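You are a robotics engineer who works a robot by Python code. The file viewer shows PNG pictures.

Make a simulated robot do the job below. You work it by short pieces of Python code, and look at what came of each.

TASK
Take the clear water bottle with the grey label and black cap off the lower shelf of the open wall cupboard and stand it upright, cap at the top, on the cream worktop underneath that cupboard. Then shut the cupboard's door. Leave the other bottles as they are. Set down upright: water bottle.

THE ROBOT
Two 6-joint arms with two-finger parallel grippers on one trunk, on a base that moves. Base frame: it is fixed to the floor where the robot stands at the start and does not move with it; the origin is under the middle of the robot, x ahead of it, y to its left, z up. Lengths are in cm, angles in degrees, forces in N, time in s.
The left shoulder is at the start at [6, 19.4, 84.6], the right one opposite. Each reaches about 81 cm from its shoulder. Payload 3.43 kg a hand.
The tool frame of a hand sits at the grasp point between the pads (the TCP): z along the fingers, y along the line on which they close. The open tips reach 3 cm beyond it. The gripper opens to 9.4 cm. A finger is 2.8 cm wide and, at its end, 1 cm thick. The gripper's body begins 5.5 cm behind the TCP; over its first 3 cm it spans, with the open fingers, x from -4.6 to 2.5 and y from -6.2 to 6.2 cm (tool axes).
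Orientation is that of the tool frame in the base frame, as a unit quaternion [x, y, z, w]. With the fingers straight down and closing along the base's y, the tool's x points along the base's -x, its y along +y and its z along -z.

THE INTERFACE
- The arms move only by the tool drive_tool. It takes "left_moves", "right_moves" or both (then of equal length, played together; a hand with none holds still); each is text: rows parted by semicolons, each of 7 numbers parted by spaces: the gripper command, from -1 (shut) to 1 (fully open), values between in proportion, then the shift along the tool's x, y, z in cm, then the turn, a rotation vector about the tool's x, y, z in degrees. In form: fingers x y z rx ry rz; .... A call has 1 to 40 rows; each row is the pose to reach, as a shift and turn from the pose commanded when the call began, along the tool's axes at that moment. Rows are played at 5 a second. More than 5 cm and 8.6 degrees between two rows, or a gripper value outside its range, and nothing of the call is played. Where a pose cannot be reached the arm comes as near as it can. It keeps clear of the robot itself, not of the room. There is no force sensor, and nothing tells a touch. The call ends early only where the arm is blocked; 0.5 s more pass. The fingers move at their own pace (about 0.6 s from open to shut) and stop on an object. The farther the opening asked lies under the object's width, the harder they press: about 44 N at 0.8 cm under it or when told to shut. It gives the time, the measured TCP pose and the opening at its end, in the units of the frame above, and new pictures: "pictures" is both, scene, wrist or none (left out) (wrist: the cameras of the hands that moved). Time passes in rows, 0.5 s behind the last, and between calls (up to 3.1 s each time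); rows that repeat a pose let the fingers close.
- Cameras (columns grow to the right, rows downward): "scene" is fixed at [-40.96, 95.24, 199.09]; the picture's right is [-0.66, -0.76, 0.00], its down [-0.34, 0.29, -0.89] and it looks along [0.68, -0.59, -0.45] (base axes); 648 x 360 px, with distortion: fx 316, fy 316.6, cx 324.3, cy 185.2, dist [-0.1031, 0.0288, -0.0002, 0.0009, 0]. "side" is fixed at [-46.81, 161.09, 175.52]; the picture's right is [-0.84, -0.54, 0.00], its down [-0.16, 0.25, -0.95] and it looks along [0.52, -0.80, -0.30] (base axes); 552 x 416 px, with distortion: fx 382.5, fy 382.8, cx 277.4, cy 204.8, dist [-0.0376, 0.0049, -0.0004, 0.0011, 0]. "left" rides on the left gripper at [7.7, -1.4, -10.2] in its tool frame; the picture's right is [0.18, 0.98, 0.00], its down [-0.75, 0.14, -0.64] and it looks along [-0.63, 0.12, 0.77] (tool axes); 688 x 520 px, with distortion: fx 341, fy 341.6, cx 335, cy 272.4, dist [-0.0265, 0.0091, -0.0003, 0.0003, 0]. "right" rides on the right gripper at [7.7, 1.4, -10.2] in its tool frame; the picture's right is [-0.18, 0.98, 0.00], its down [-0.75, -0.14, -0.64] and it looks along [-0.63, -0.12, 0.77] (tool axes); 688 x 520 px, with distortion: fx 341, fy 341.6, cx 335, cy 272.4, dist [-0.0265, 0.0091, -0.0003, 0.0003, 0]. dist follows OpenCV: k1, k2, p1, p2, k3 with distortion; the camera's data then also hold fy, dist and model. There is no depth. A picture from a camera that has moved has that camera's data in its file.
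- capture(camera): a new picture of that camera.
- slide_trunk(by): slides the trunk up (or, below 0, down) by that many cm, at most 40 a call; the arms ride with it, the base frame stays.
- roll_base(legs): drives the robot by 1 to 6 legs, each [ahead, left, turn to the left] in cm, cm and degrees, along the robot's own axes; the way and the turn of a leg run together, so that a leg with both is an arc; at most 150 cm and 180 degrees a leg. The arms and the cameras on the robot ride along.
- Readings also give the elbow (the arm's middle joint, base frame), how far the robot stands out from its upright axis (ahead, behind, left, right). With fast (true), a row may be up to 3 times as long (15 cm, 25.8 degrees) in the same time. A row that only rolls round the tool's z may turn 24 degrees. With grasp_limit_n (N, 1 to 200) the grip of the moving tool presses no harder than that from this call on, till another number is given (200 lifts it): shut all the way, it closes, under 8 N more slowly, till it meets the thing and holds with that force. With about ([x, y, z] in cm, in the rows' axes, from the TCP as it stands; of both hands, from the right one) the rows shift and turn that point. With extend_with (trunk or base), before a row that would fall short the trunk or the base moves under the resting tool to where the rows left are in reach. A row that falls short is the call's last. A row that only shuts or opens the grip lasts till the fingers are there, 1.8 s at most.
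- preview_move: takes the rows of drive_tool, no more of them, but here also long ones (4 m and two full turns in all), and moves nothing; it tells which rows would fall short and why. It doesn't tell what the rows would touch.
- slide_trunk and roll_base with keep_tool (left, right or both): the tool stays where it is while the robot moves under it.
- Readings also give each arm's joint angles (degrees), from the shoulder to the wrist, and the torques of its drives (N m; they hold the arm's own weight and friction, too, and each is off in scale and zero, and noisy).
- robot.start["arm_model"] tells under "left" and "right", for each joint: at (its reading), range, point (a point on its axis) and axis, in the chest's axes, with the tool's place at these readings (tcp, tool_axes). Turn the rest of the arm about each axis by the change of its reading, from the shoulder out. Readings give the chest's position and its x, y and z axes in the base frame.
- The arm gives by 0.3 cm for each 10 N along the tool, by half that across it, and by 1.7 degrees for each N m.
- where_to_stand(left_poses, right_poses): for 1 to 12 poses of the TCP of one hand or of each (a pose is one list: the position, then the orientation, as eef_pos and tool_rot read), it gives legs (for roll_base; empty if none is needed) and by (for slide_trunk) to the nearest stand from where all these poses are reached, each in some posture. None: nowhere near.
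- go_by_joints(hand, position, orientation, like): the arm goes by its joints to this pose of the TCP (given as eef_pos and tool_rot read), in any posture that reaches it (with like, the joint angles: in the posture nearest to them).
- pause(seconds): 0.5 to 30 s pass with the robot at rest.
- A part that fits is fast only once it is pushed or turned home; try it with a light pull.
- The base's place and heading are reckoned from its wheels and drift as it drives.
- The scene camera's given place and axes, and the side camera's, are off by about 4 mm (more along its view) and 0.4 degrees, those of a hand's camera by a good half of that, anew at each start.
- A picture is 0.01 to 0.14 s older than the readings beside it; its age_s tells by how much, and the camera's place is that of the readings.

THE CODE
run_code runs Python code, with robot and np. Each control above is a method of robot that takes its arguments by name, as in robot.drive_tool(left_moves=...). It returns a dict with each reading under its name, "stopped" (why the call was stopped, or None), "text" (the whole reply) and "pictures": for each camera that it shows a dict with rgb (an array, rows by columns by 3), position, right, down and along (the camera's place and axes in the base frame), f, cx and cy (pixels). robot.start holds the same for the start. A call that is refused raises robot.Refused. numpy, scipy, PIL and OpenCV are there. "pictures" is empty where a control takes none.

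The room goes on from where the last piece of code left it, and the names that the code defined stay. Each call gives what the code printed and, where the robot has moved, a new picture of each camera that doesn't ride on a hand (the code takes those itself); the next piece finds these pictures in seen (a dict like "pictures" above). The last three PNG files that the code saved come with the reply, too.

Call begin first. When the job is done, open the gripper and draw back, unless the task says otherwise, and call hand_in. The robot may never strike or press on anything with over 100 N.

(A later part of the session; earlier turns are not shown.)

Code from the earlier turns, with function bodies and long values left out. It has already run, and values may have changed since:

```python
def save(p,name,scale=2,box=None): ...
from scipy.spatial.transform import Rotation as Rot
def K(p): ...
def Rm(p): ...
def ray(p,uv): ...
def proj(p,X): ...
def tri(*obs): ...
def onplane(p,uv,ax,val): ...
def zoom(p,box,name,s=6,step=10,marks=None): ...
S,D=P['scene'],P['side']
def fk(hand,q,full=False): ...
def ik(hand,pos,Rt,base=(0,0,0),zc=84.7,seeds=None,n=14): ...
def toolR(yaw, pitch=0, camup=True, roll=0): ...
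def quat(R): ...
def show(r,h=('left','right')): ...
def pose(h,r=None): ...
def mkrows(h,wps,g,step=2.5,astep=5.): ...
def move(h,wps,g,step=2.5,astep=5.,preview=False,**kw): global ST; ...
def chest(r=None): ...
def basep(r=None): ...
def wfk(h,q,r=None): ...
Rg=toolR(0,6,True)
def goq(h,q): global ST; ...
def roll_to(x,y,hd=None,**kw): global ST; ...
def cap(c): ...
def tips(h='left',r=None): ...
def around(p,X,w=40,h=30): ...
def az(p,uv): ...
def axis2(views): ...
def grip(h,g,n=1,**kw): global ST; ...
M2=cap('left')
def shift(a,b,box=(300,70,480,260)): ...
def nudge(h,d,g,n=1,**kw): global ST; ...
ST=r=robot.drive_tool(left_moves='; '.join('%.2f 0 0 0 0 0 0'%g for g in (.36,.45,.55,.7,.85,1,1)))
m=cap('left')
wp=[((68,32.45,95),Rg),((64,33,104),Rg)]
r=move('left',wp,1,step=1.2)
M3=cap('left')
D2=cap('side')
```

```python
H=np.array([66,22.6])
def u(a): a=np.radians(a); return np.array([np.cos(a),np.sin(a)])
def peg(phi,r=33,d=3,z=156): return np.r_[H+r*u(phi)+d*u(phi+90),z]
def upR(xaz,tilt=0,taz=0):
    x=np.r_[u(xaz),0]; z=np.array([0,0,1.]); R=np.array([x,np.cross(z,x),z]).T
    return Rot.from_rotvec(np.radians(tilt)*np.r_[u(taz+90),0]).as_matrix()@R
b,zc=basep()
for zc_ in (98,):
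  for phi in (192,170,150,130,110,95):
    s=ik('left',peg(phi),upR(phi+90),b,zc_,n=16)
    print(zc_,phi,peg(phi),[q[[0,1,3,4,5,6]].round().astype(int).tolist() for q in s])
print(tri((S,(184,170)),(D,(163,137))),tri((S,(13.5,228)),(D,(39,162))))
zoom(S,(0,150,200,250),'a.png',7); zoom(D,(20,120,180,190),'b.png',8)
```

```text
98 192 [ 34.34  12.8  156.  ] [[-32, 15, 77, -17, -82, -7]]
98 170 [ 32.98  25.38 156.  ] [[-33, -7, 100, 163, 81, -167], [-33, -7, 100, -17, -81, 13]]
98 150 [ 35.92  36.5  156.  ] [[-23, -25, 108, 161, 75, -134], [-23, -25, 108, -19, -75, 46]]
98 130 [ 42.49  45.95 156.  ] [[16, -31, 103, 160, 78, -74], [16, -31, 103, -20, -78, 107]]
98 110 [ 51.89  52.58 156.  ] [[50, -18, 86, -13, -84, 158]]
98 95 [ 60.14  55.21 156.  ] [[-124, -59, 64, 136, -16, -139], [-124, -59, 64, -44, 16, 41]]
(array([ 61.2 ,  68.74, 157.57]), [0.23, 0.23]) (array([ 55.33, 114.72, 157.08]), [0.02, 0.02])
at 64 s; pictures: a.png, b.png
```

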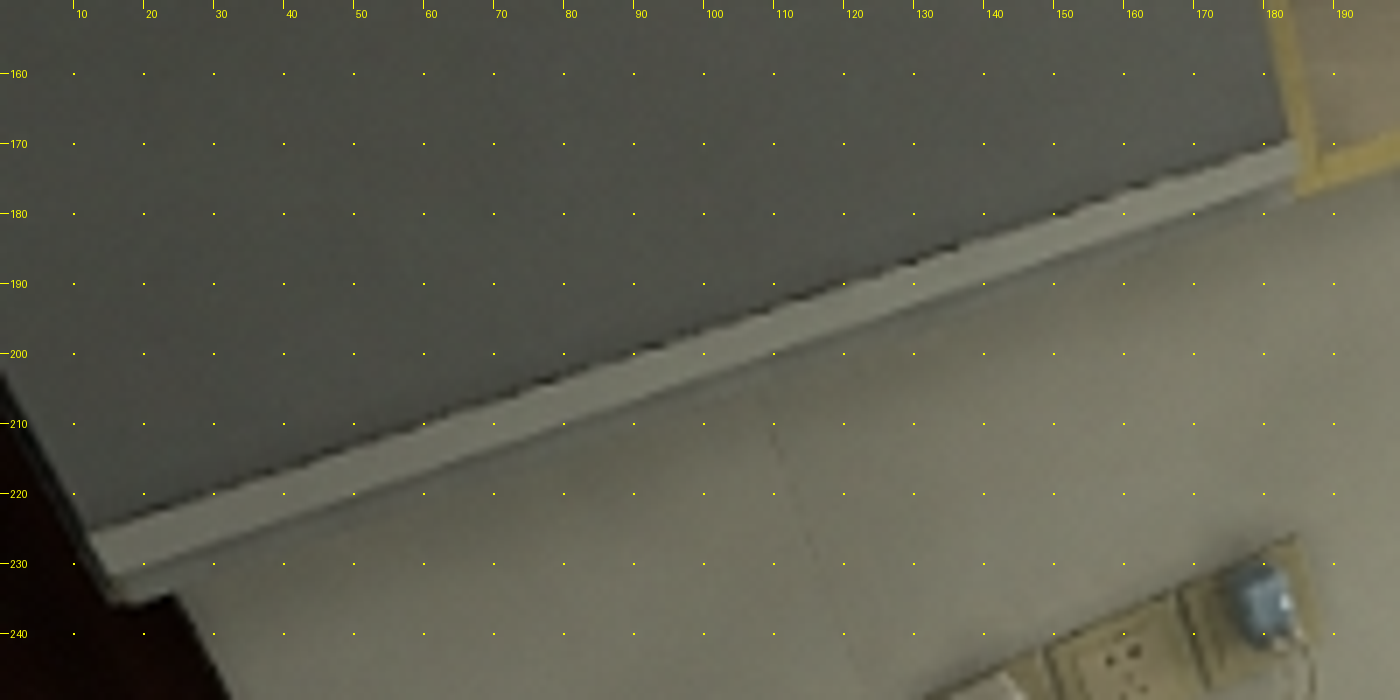

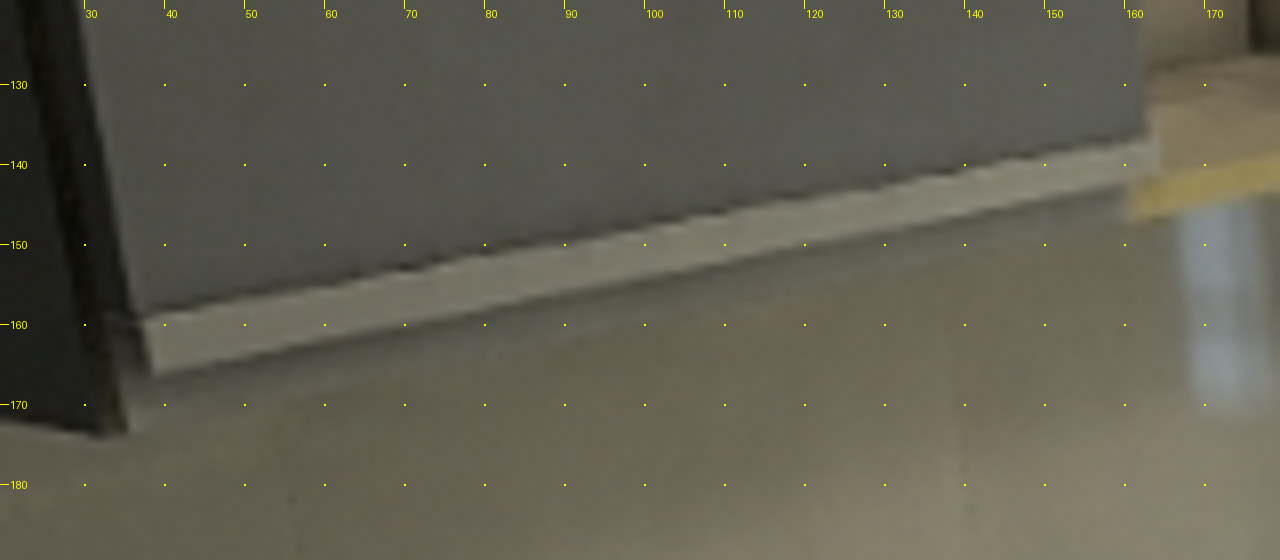

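```python
ST=r=robot.slide_trunk(by=17.5); show(r)
b,zc=basep()
def xaz(phi): return np.interp(phi,[95,190],[213,275])
q=[-32,15,0,77,-17,-82,-7]
for phi in (196,186,170,150,130,110,100,95,93):
    s=ik('left',peg(phi,z=156.5),upR(xaz(phi)),b,zc,seeds=[q]); q=s[0]; print(phi,peg(phi,z=156.5),q,'elbow',wfk('left',q)[2][3])
qa=ik('left',(38,28,144),upR(250),b,zc,seeds=[[-32,15,0,77,-17,-82,-7]])[0]
qb=ik('left',(35,10,145),upR(275),b,zc,seeds=[[-32,15,0,77,-17,-82,-7]])[0]
print(qa,qb)
q0=np.array(ST['left_joint angles'])
for s in np.linspace(0,1,6):
    t,R,pp=wfk('left',q0+(qa-q0)*s); print(round(s,1),t,'cam',t+R@np.array([7.7,-1.4,-10.2]),'wrist',pp[5],'elbow',pp[3])
```

```text
t 66.8 stopped None base [2.29, 38.77, -54.2] chest [2.2, 39.12, 98.02] trunk [-41.0, 18.0] out [47.3, 30.3, 52.6, 37.8]
  left [64.0, 33.19, 121.38] z [0.99 0.   0.11] x [-0.11 -0.    0.99] open 9.36 
    q [6.9, -13.4, 0.0, 127.5, 46.3, -63.5, 122.0] tau [-2.1, -7.01, 0.07, -5.98, -0.82, -0.78, -0.03] elbow [27.88, 54.96, 127.84]
  right [0.68, 0.05, 109.34] z [ 0.  0. -1.] x [-0.58  0.81  0.  ] open 9.4 
    q [-15.0, -11.0, 0.0, 109.0, -19.3, 87.5, 16.7] tau [-0.63, -4.38, 0.41, -6.93, -0.09, 0.13, -0.1] elbow [-21.03, 18.07, 127.72]
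196 [ 35.11  10.62 156.5 ] [-31.   20.3   0.   69.1 -17.4 -79.3   1.5] elbow [ 31.01  37.27 127.48]
186 [ 33.49  16.17 156.5 ] [-33.    9.3   0.   83.3 -16.9 -81.7   1.3] elbow [ 30.72  43.31 128.63]
170 [ 32.98  25.38 156.5 ] [-33.6  -7.    0.   98.5 -16.8 -80.5  11.5] elbow [ 30.4   52.37 128.05]
150 [ 35.92  36.5  156.5 ] [-23.9 -24.5   0.  106.4 -19.  -74.3  37. ] elbow [ 27.73  61.33 125.23]
130 [ 42.49  45.95 156.5 ] [ 14.8 -30.4   0.  101.7 -19.9 -77.4  90.1] elbow [ 19.71  59.88 126.65]
110 [ 51.89  52.58 156.5 ] [ 49.  -17.2   0.   84.6 -13.1 -82.9 135.4] elbow [ 24.44  52.59 129.16]
100 [ 57.32  54.58 156.5 ] [ 54.5  -6.7   0.   70.9 -11.6 -81.  147.6] elbow [ 30.19  51.98 128.2 ]
95 [ 60.14  55.21 156.5 ] [ 55.6  -0.6   0.   62.1 -11.4 -78.6 152.4] elbow [ 33.42  51.92 127.09]
93 [ 61.28  55.4  156.5 ] [ 55.9   2.1   0.   58.1 -11.4 -77.3 152.9] elbow [ 34.81  51.9  126.49]
[ -13.7  -11.3    0.   122.6  -20.2 -105.3   35.7] [ -26.5   19.2    0.    93.2  -18.3 -102.4   -1.2]
0.0 [ 63.92  33.17 121.44] cam [ 52.92  34.54 127.95] wrist [ 43.55  33.12 119.15] elbow [ 27.69  54.87 128.06]
0.2 [ 61.56  30.9  127.83] cam [ 49.13  30.15 131.04] wrist [ 42.64  31.91 119.99] elbow [ 28.05  54.87 127.99]
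0.4 [ 57.41  28.83 133.77] cam [ 44.83  26.46 132.61] wrist [ 41.62  30.78 120.84] elbow [ 28.39  54.83 127.92]
0.6 [ 51.73  27.41 138.7 ] cam [ 40.73  23.73 133.17] wrist [ 40.5   29.72 121.71] elbow [ 28.71  54.76 127.87]
0.8 [ 45.01  27.03 142.19] cam [ 37.13  21.96 133.39] wrist [ 39.27  28.75 122.59] elbow [ 29.02  54.66 127.82]
1.0 [ 37.97  27.84 143.97] cam [ 33.99  21.12 133.76] wrist [ 37.96  27.88 123.47] elbow [ 29.31  54.53 127.79]
at 67 s; pictures: scene, side
```

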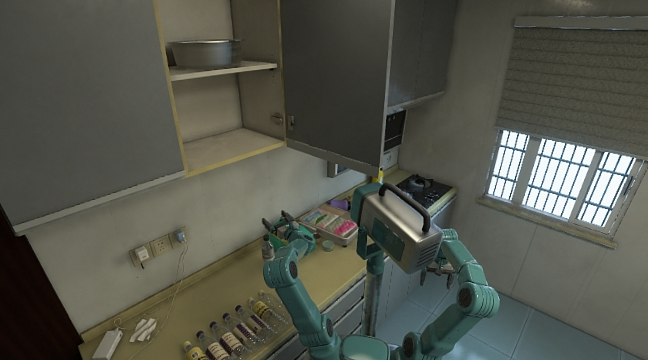

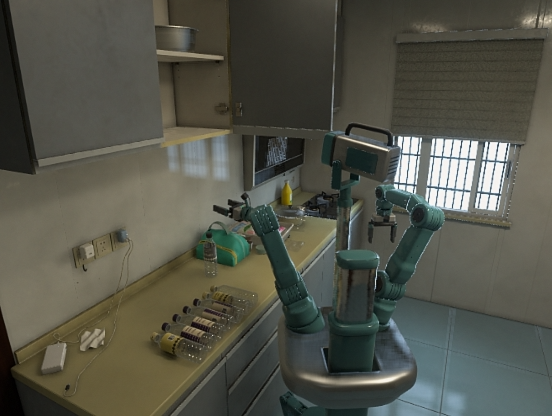

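```python
wp=[wfk('left',q0+(qa-q0)*s)[:2] for s in np.linspace(0,1,6)[1:]]
move('left',wp,-1,preview=True)
r=move('left',wp,-1)
N1=cap('left')
wp=[((35,10,145),upR(275))]
move('left',wp,-1,preview=True)
save(N1,'a.png',1.2)
```

```text
every row is in reach
t 72.3 stopped None base [2.29, 38.77, -54.2] chest [2.19, 39.11, 98.03] trunk [-41.0, 18.0] out [35.5, 30.3, 37.7, 37.8]
  left [37.83, 27.78, 144.21] z [0. 0. 1.] x [-0.35 -0.94  0.  ] open 0.01 
    q [-14.5, -11.4, 0.0, 122.4, -19.7, -104.9, 35.5] tau [-1.24, -4.43, -0.08, -4.79, -0.13, -0.06, 0.01] elbow [29.5, 54.53, 127.24]
every row is in reach
at 72 s; pictures: scene, side, a.png
```

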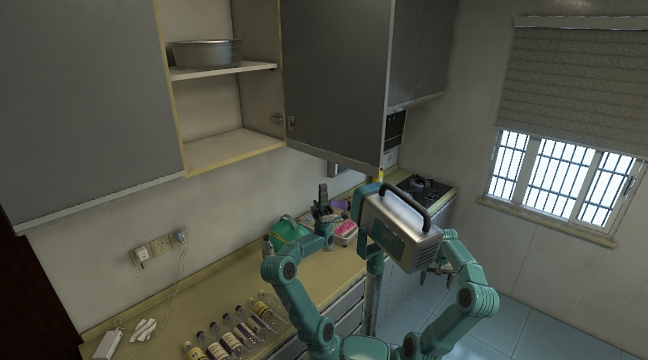

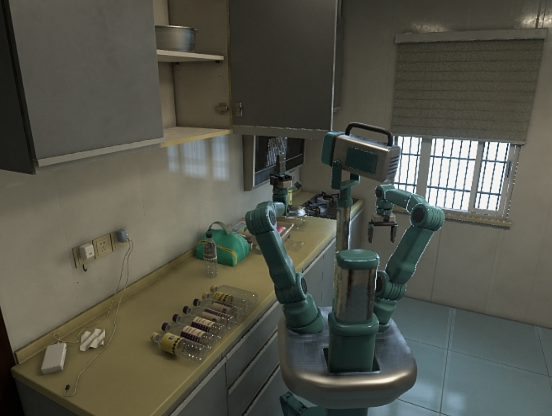

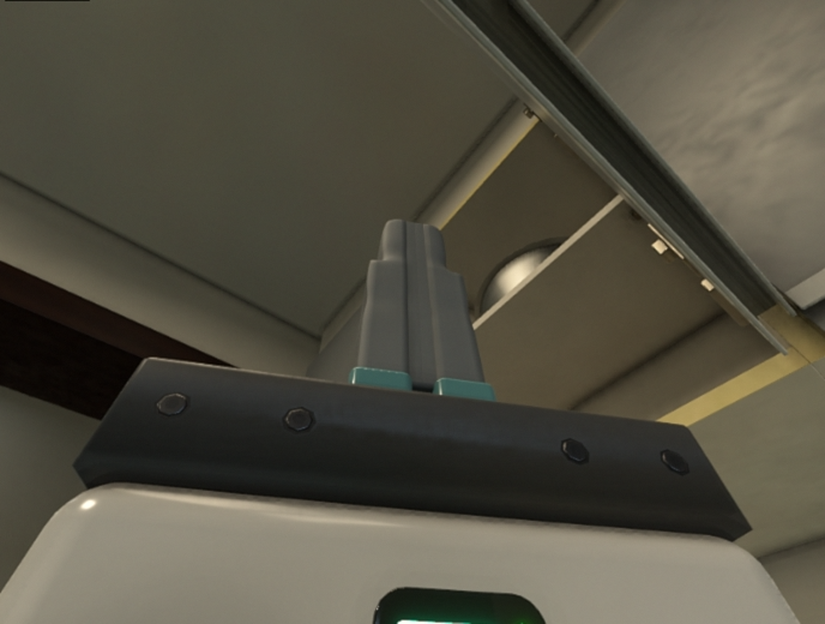

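```python
print([onplane(N1,np.array(v)/1.2,2,153.5) for v in [(440,0),(783,353),(660,420),(824,352)]],[onplane(N1,np.array(v)/1.2,2,155.3) for v in [(527,0),(797,313)]])
r=move('left',wp,-1)
N2=cap('left'); save(N2,'a.png',1.5)
```

```text
[array([ 35.32,  20.65, 153.5 ]), array([ 65.55,  23.89, 153.5 ]), array([ 64.64,  32.87, 153.5 ]), array([ 67.87,  22.4 , 153.5 ])] [array([ 38.51,  18.75, 155.3 ]), array([ 65.41,  21.64, 155.3 ])]
t 74.4 stopped None base [2.29, 38.78, -54.1] chest [2.2, 39.17, 98.03] trunk [-41.0, 18.0] out [51.2, 30.3, 35.6, 37.7]
  left [35.33, 10.24, 144.8] z [0. 0. 1.] x [ 0.09 -1.    0.  ] open 0.01 
    q [-26.1, 19.0, 0.0, 93.6, -18.3, -103.2, -1.1] tau [-3.63, -12.73, 0.09, -5.01, -0.03, 0.18, 0.07] elbow [32.07, 37.97, 127.27]
at 74 s; pictures: scene, side, a.png
```

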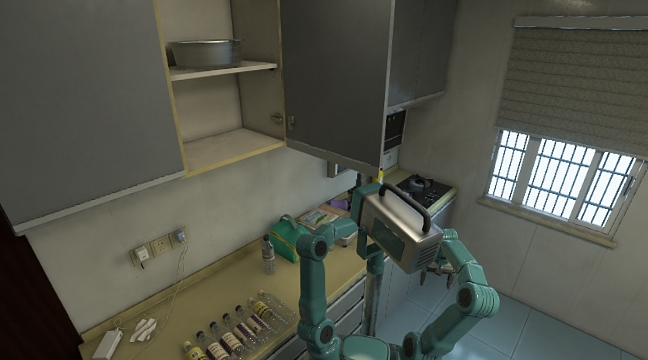

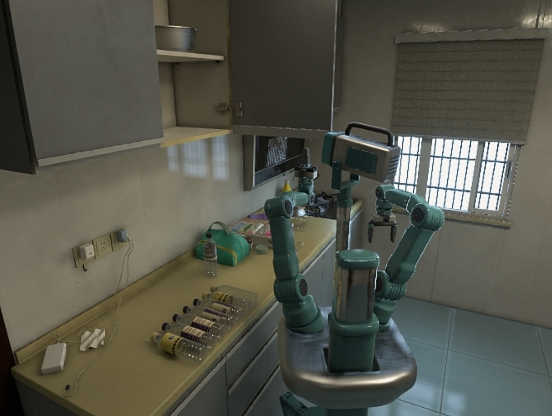

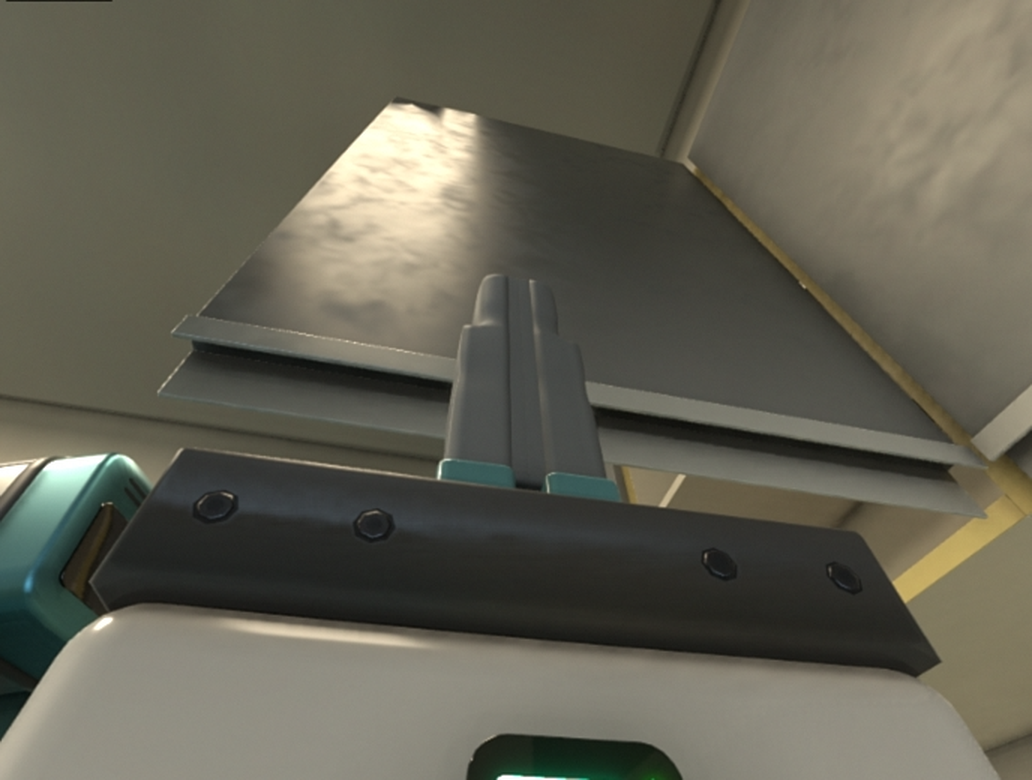

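```python
print([onplane(N2,np.array(v)/1.5,2,153.5) for v in [(158,394),(986,518)]],[onplane(N2,np.array(v)/1.5,2,155.3) for v in [(172,334),(988,466)]])
def arc(a,b_,st=2): return [(peg(p,z=156.5),upR(xaz(p))) for p in np.linspace(a,b_,int(np.ceil(abs(a-b_)/st))+1)]
r=move('left',[(peg(195,z=156.5),upR(275))],-1,step=2)
r=move('left',arc(193,162,1.6),-1)
N3=cap('left'); save(N3,'a.png',1.2)
```

```text
[array([ 19.65,  19.04, 153.5 ]), array([ 66.37,  24.24, 153.5 ])] [array([ 20.16,  16.76, 155.3 ]), array([ 65.87,  21.6 , 155.3 ])]
t 76.1 stopped None base [2.29, 38.77, -54.2] chest [2.22, 39.09, 98.03] trunk [-41.0, 18.0] out [50.2, 30.3, 35.6, 37.8]
  left [34.78, 11.13, 156.4] z [ 0.   -0.01  1.  ] x [ 0.08 -1.   -0.01] open 0.01 
    q [-31.4, 18.8, 0.0, 71.4, -17.3, -79.5, 0.8] tau [-3.6, -12.31, 0.0, -4.69, -0.03, -0.15, 0.0] elbow [30.92, 38.09, 127.55]
t 80.8 stopped None base [2.29, 38.77, -54.2] chest [2.19, 39.13, 98.03] trunk [-41.0, 18.0] out [35.4, 30.3, 40.1, 37.8]
  left [33.36, 29.89, 156.69] z [-0.01 -0.    1.  ] x [-0.22 -0.97 -0.01] open 0.01 
    q [-32.2, -14.8, 0.0, 103.1, -17.5, -77.7, 18.5] tau [-0.71, 0.17, 0.05, -5.03, -0.13, -0.12, -0.01] elbow [30.04, 56.91, 127.24]
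at 81 s; pictures: scene, side, a.png
```

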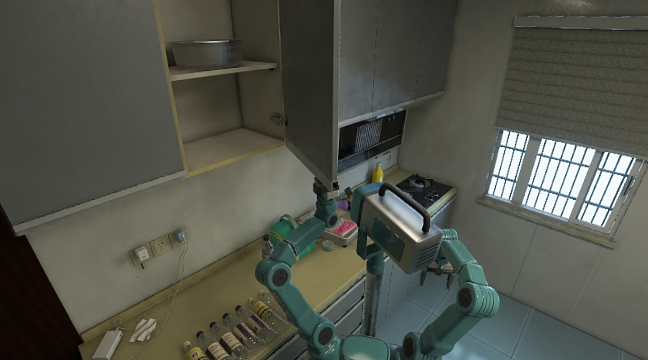

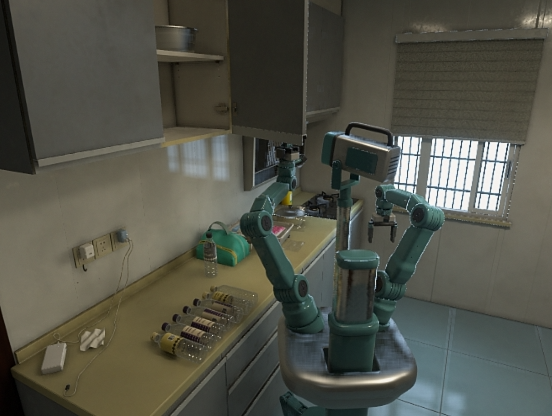

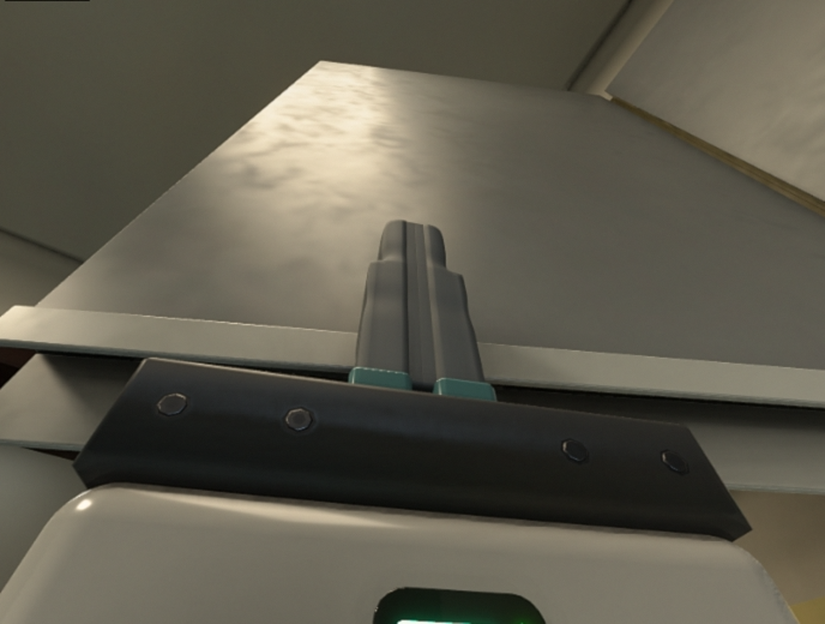

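```python
move('left',arc(160,95,2),-1,preview=True)
r=move('left',arc(160.5,130,1.5),-1)
if not r['stopped']:
    r=move('left',arc(128.5,103,1.3),-1)
N4=cap('left'); save(N4,'a.png',1.2)
D2=cap('side'); zoom(D2,(120,90,260,180),'b.png',8)
```

```text
every row is in reach
t 85.7 stopped None base [2.29, 38.77, -54.2] chest [2.19, 39.13, 98.03] trunk [-41.0, 18.0] out [35.4, 30.3, 41.7, 37.8]
  left [42.7, 45.85, 156.53] z [-0.  0.  1.] x [-0.56 -0.83  0.  ] open 0.01 
    q [15.4, -30.3, 0.0, 101.5, -19.8, -77.8, 90.5] tau [-0.2, -0.47, 0.03, -4.47, 0.02, 0.19, -0.01] elbow [19.64, 59.75, 126.75]
t 90.3 stopped None base [2.29, 38.77, -54.2] chest [2.19, 39.12, 98.03] trunk [-41.0, 18.0] out [35.4, 30.3, 57.1, 37.8]
  left [55.64, 54.16, 156.45] z [0.01 0.   1.  ] x [-0.79 -0.62  0.01] open 0.01 
    q [53.8, -10.4, 0.0, 76.1, -11.7, -82.0, 144.6] tau [-0.52, -11.18, 0.11, -4.86, -0.02, 0.18, -0.03] elbow [28.09, 52.02, 128.91]
at 90 s; pictures: scene, side, a.png, b.png
```

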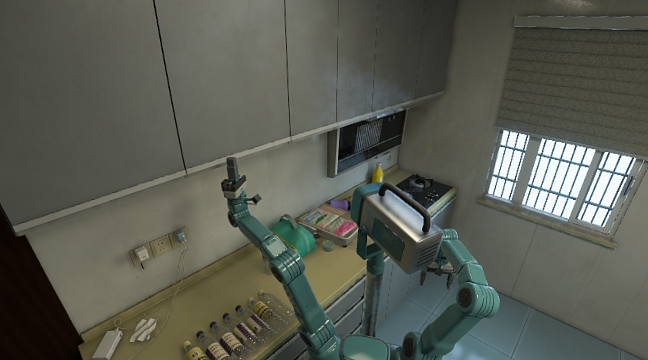

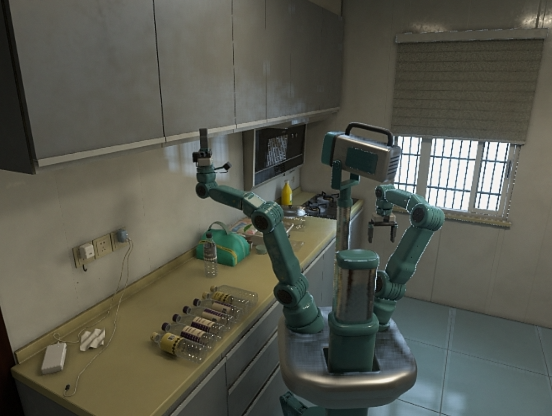

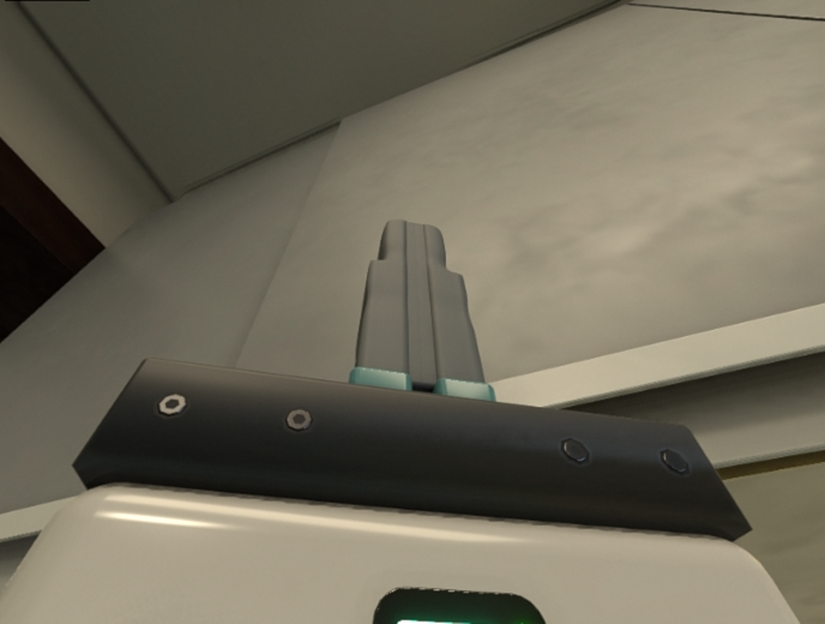

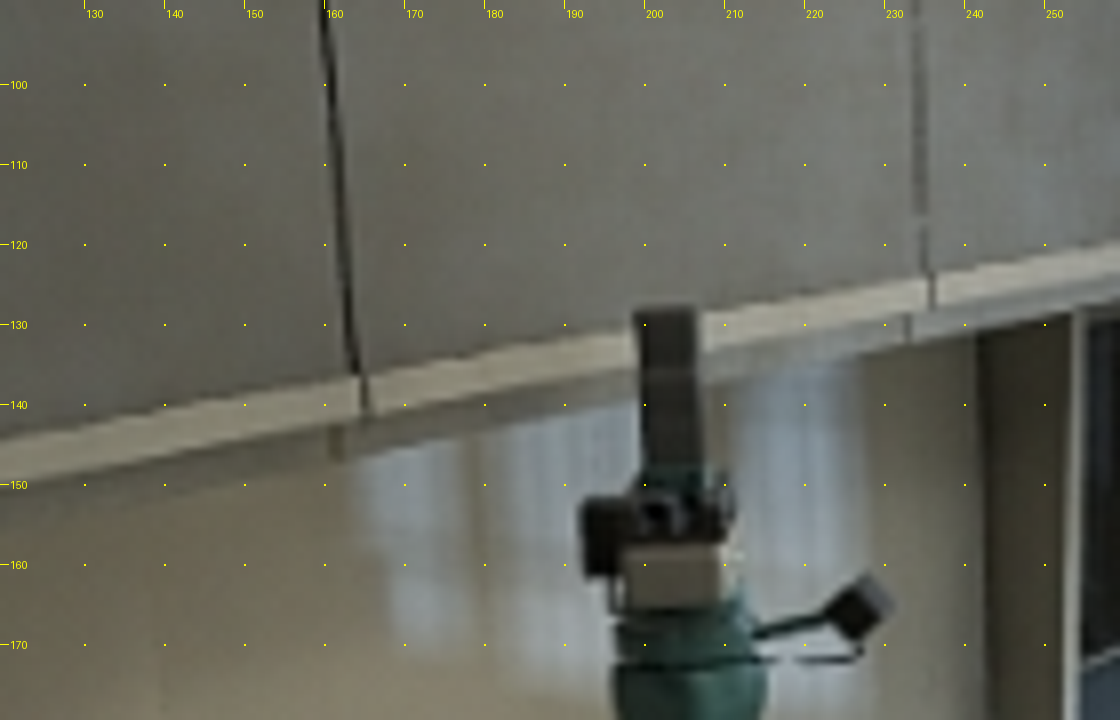

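```python
wp=[((54,54,146),None),((60,66,145),upR(222))]
move('left',wp,-1,preview=True)
r=move('left',wp,-1,step=2)
N5=cap('left'); save(N5,'a.png',1.8)
S2=cap('scene'); zoom(S2,(150,110,320,200),'b.png',8)
```

```text
every row is in reach
t 93.5 stopped None base [2.28, 38.77, -54.2] chest [2.21, 39.11, 98.03] trunk [-41.0, 18.0] out [35.5, 30.3, 67.3, 37.8]
  left [59.83, 65.98, 144.77] z [-0.   -0.01  1.  ] x [-0.74 -0.67 -0.01] open 0.01 
    q [79.9, 2.3, 0.0, 79.0, -3.8, -101.3, 163.3] tau [-1.12, -17.57, 0.12, -5.03, 0.04, 0.09, -0.02] elbow [34.6, 53.98, 125.98]
at 94 s; pictures: scene, side, a.png, b.png
```

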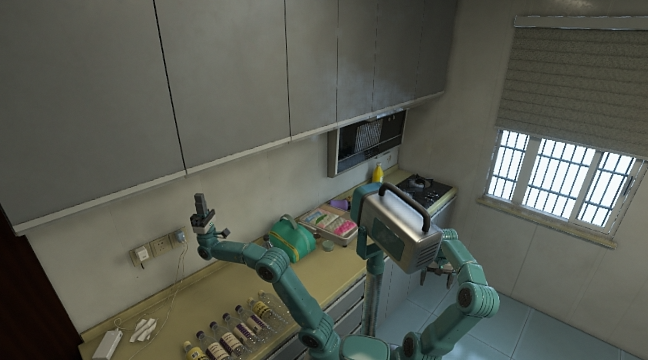

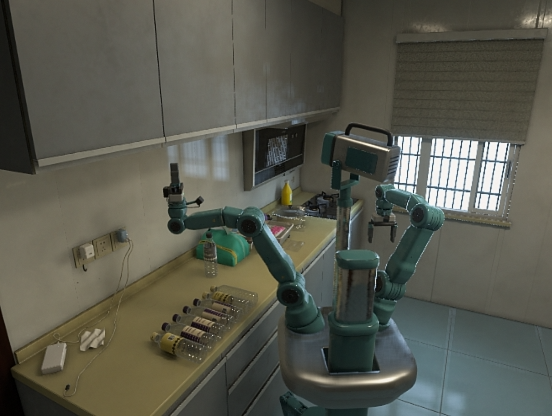

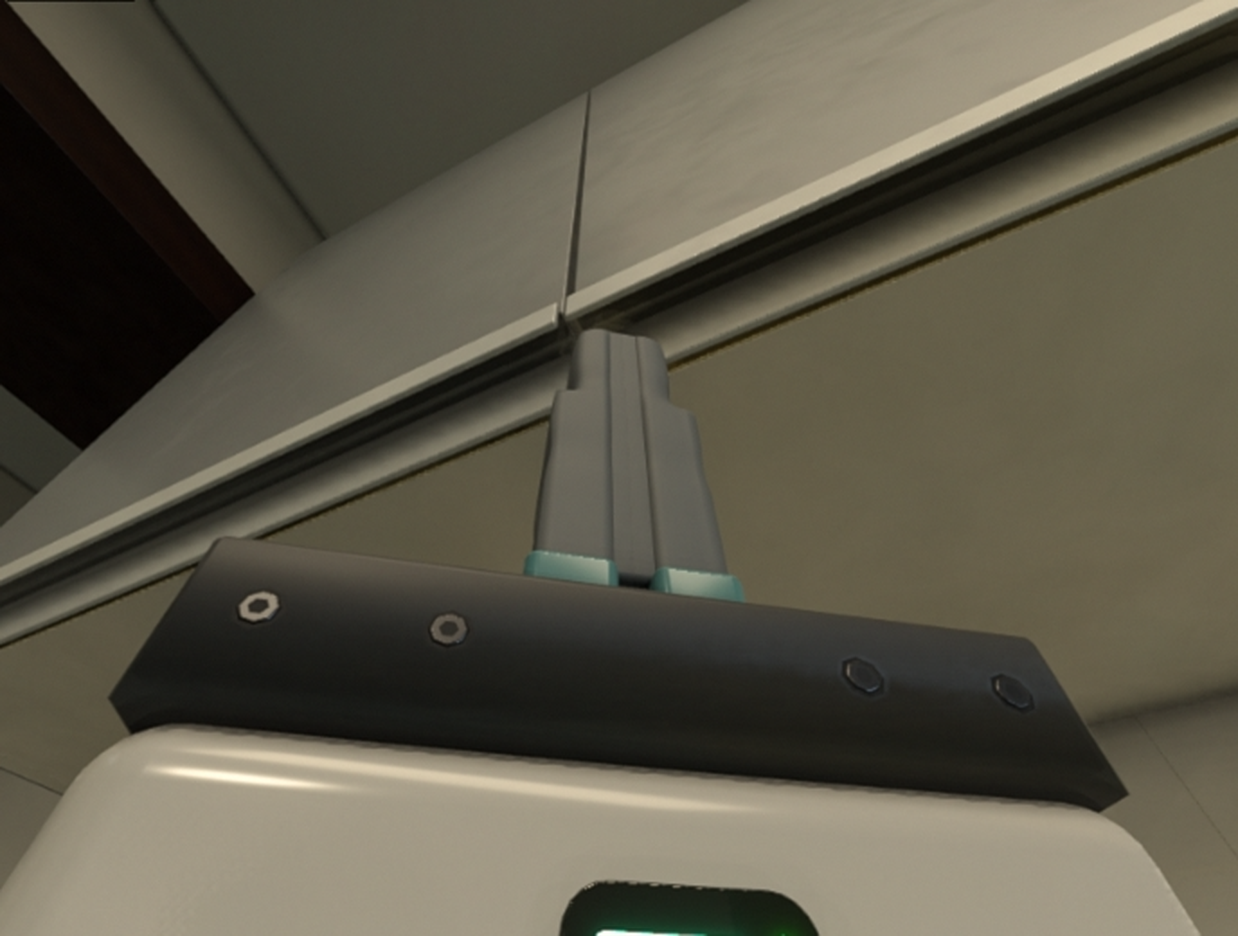

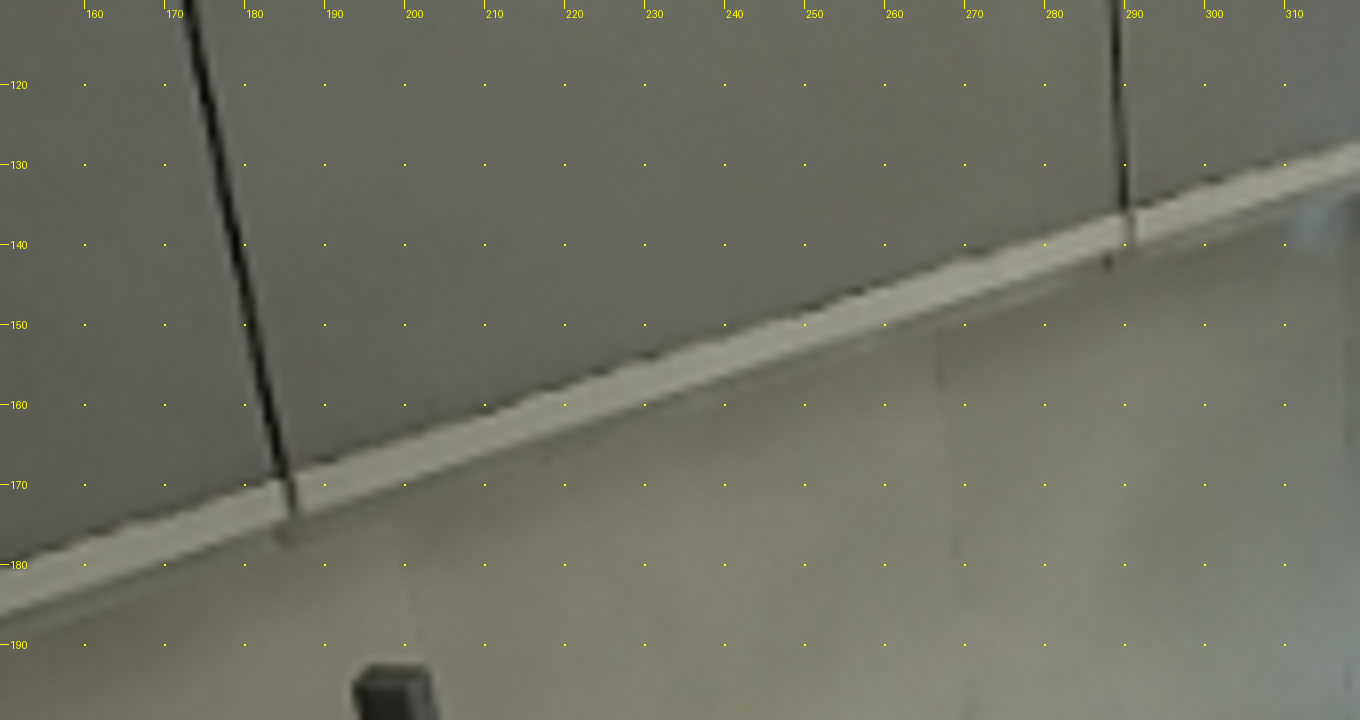

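```python
wp=[((50,52,146),upR(222))]
r=move('left',wp,-1,step=2)
r=grip('left',1,2,grasp_limit_n=200)
r=roll_to(-12,39)
ST=robot.pause(seconds=2)
S3,D3=cap('scene'),cap('side')
box=(0,190,340,416)
save(np.vstack([D['rgb'][190:416,:340],D3['rgb'][190:416,:340]]),'a.png',3)
save(np.vstack([S['rgb'][160:360,80:420],S3['rgb'][160:360,80:420]]),'b.png',3)
zoom(S3,(240,220,300,290),'c.png',10,marks=[[76.8,32.5,z] for z in (82.3,92.5,104.7)])
```

```text
t 95.7 stopped None base [2.29, 38.77, -54.1] chest [2.2, 39.13, 98.03] trunk [-41.0, 18.0] out [35.5, 30.3, 51.4, 37.8]
  left [50.15, 51.98, 146.16] z [0.   0.01 1.  ] x [-0.74 -0.67  0.01] open 0.01 
    q [53.9, -21.6, 0.0, 110.0, -11.7, -104.4, 136.1] tau [-0.03, -7.27, 0.12, -5.72, -0.1, -0.08, 0.04] elbow [21.92, 52.26, 129.81]
t 96.9 stopped None base [2.29, 38.77, -54.2] chest [2.2, 39.12, 98.03] trunk [-41.0, 18.0] out [35.5, 30.3, 51.5, 37.8]
  left [50.17, 51.98, 146.15] z [0. 0. 1.] x [-0.74 -0.67  0.  ] open 9.41 
    q [54.0, -21.6, 0.0, 109.9, -11.8, -104.4, 136.2] tau [-0.62, -7.59, 0.41, -5.21, -0.03, 0.07, 0.04] elbow [22.13, 52.22, 129.32]
t 99.7 stopped None base [-11.91, 39.3, -54.1] chest [-12.19, 39.09, 97.96] trunk [-40.9, 18.1] out [35.4, 30.4, 51.4, 37.8]
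  left [35.64, 52.24, 146.29] z [0. 0. 1.] x [-0.74 -0.68  0.  ] open 9.41 
    q [53.9, -21.6, 0.0, 109.8, -11.9, -104.3, 136.1] tau [-0.03, -8.44, 0.19, -4.94, -0.02, -0.07, 0.06] elbow [7.38, 51.78, 129.36]
  right [-13.6, 0.04, 109.48] z [ 0.  0. -1.] x [-0.59  0.81  0.  ] open 9.4 
    q [-14.9, -11.0, 0.0, 108.9, -19.3, 87.6, 16.6] tau [-0.92, -4.05, 0.51, -6.65, -0.13, 0.06, -0.11] elbow [-35.11, 18.21, 127.88]
at 102 s; pictures: scene, side, a.png, b.png, c.png
```

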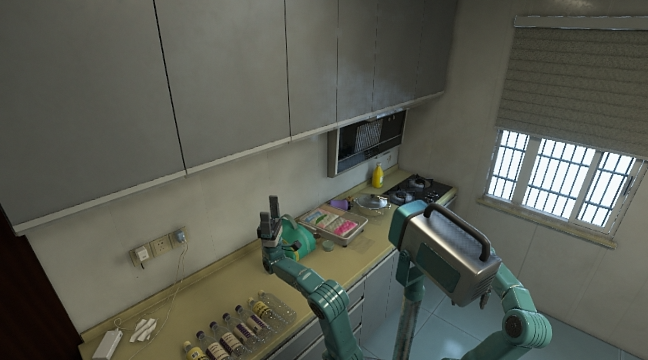

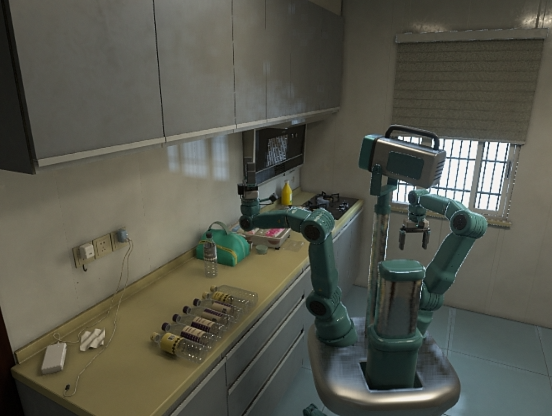

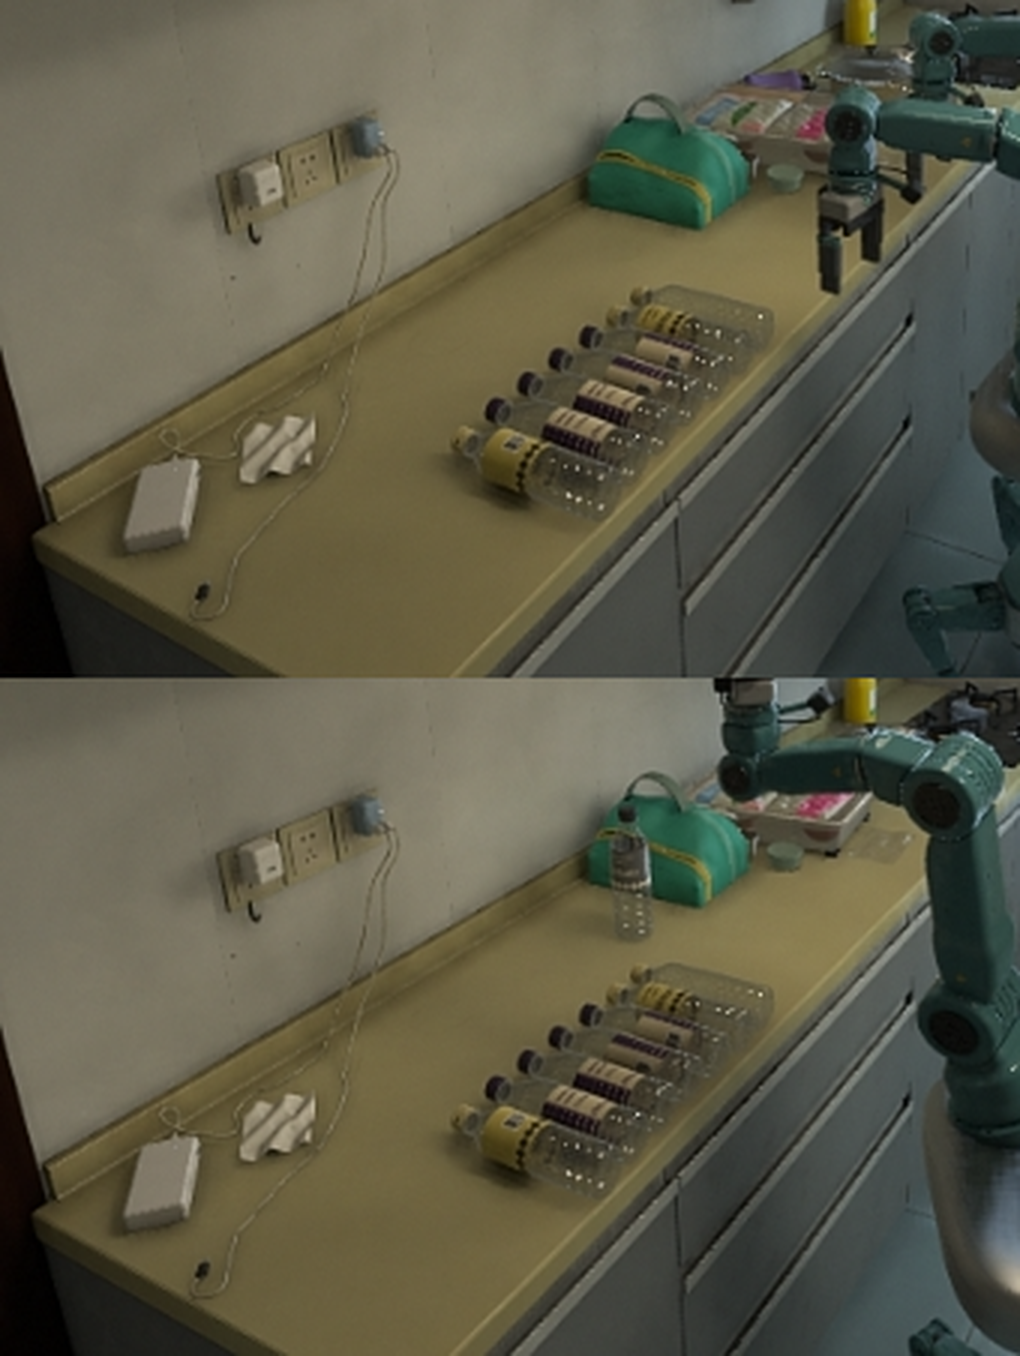

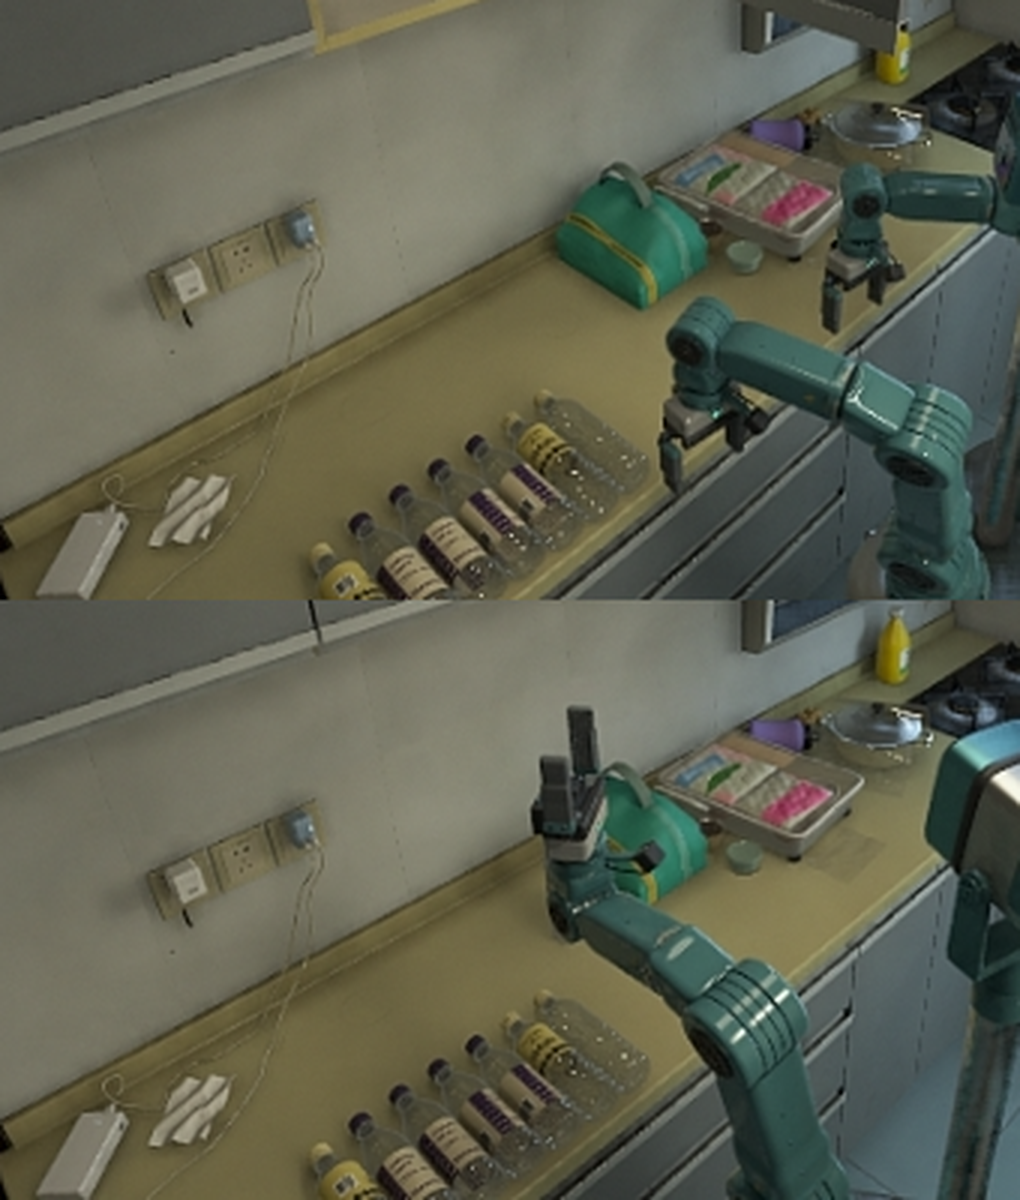

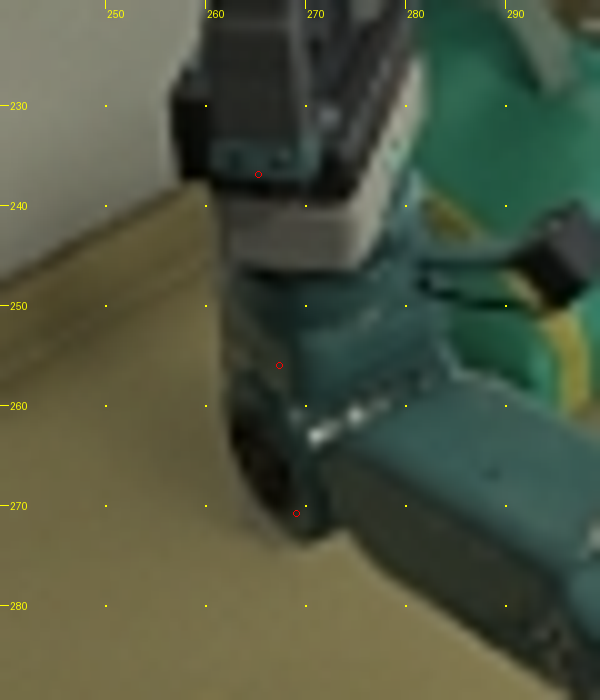

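Request:
hand_in()

```text
Handed in.
```

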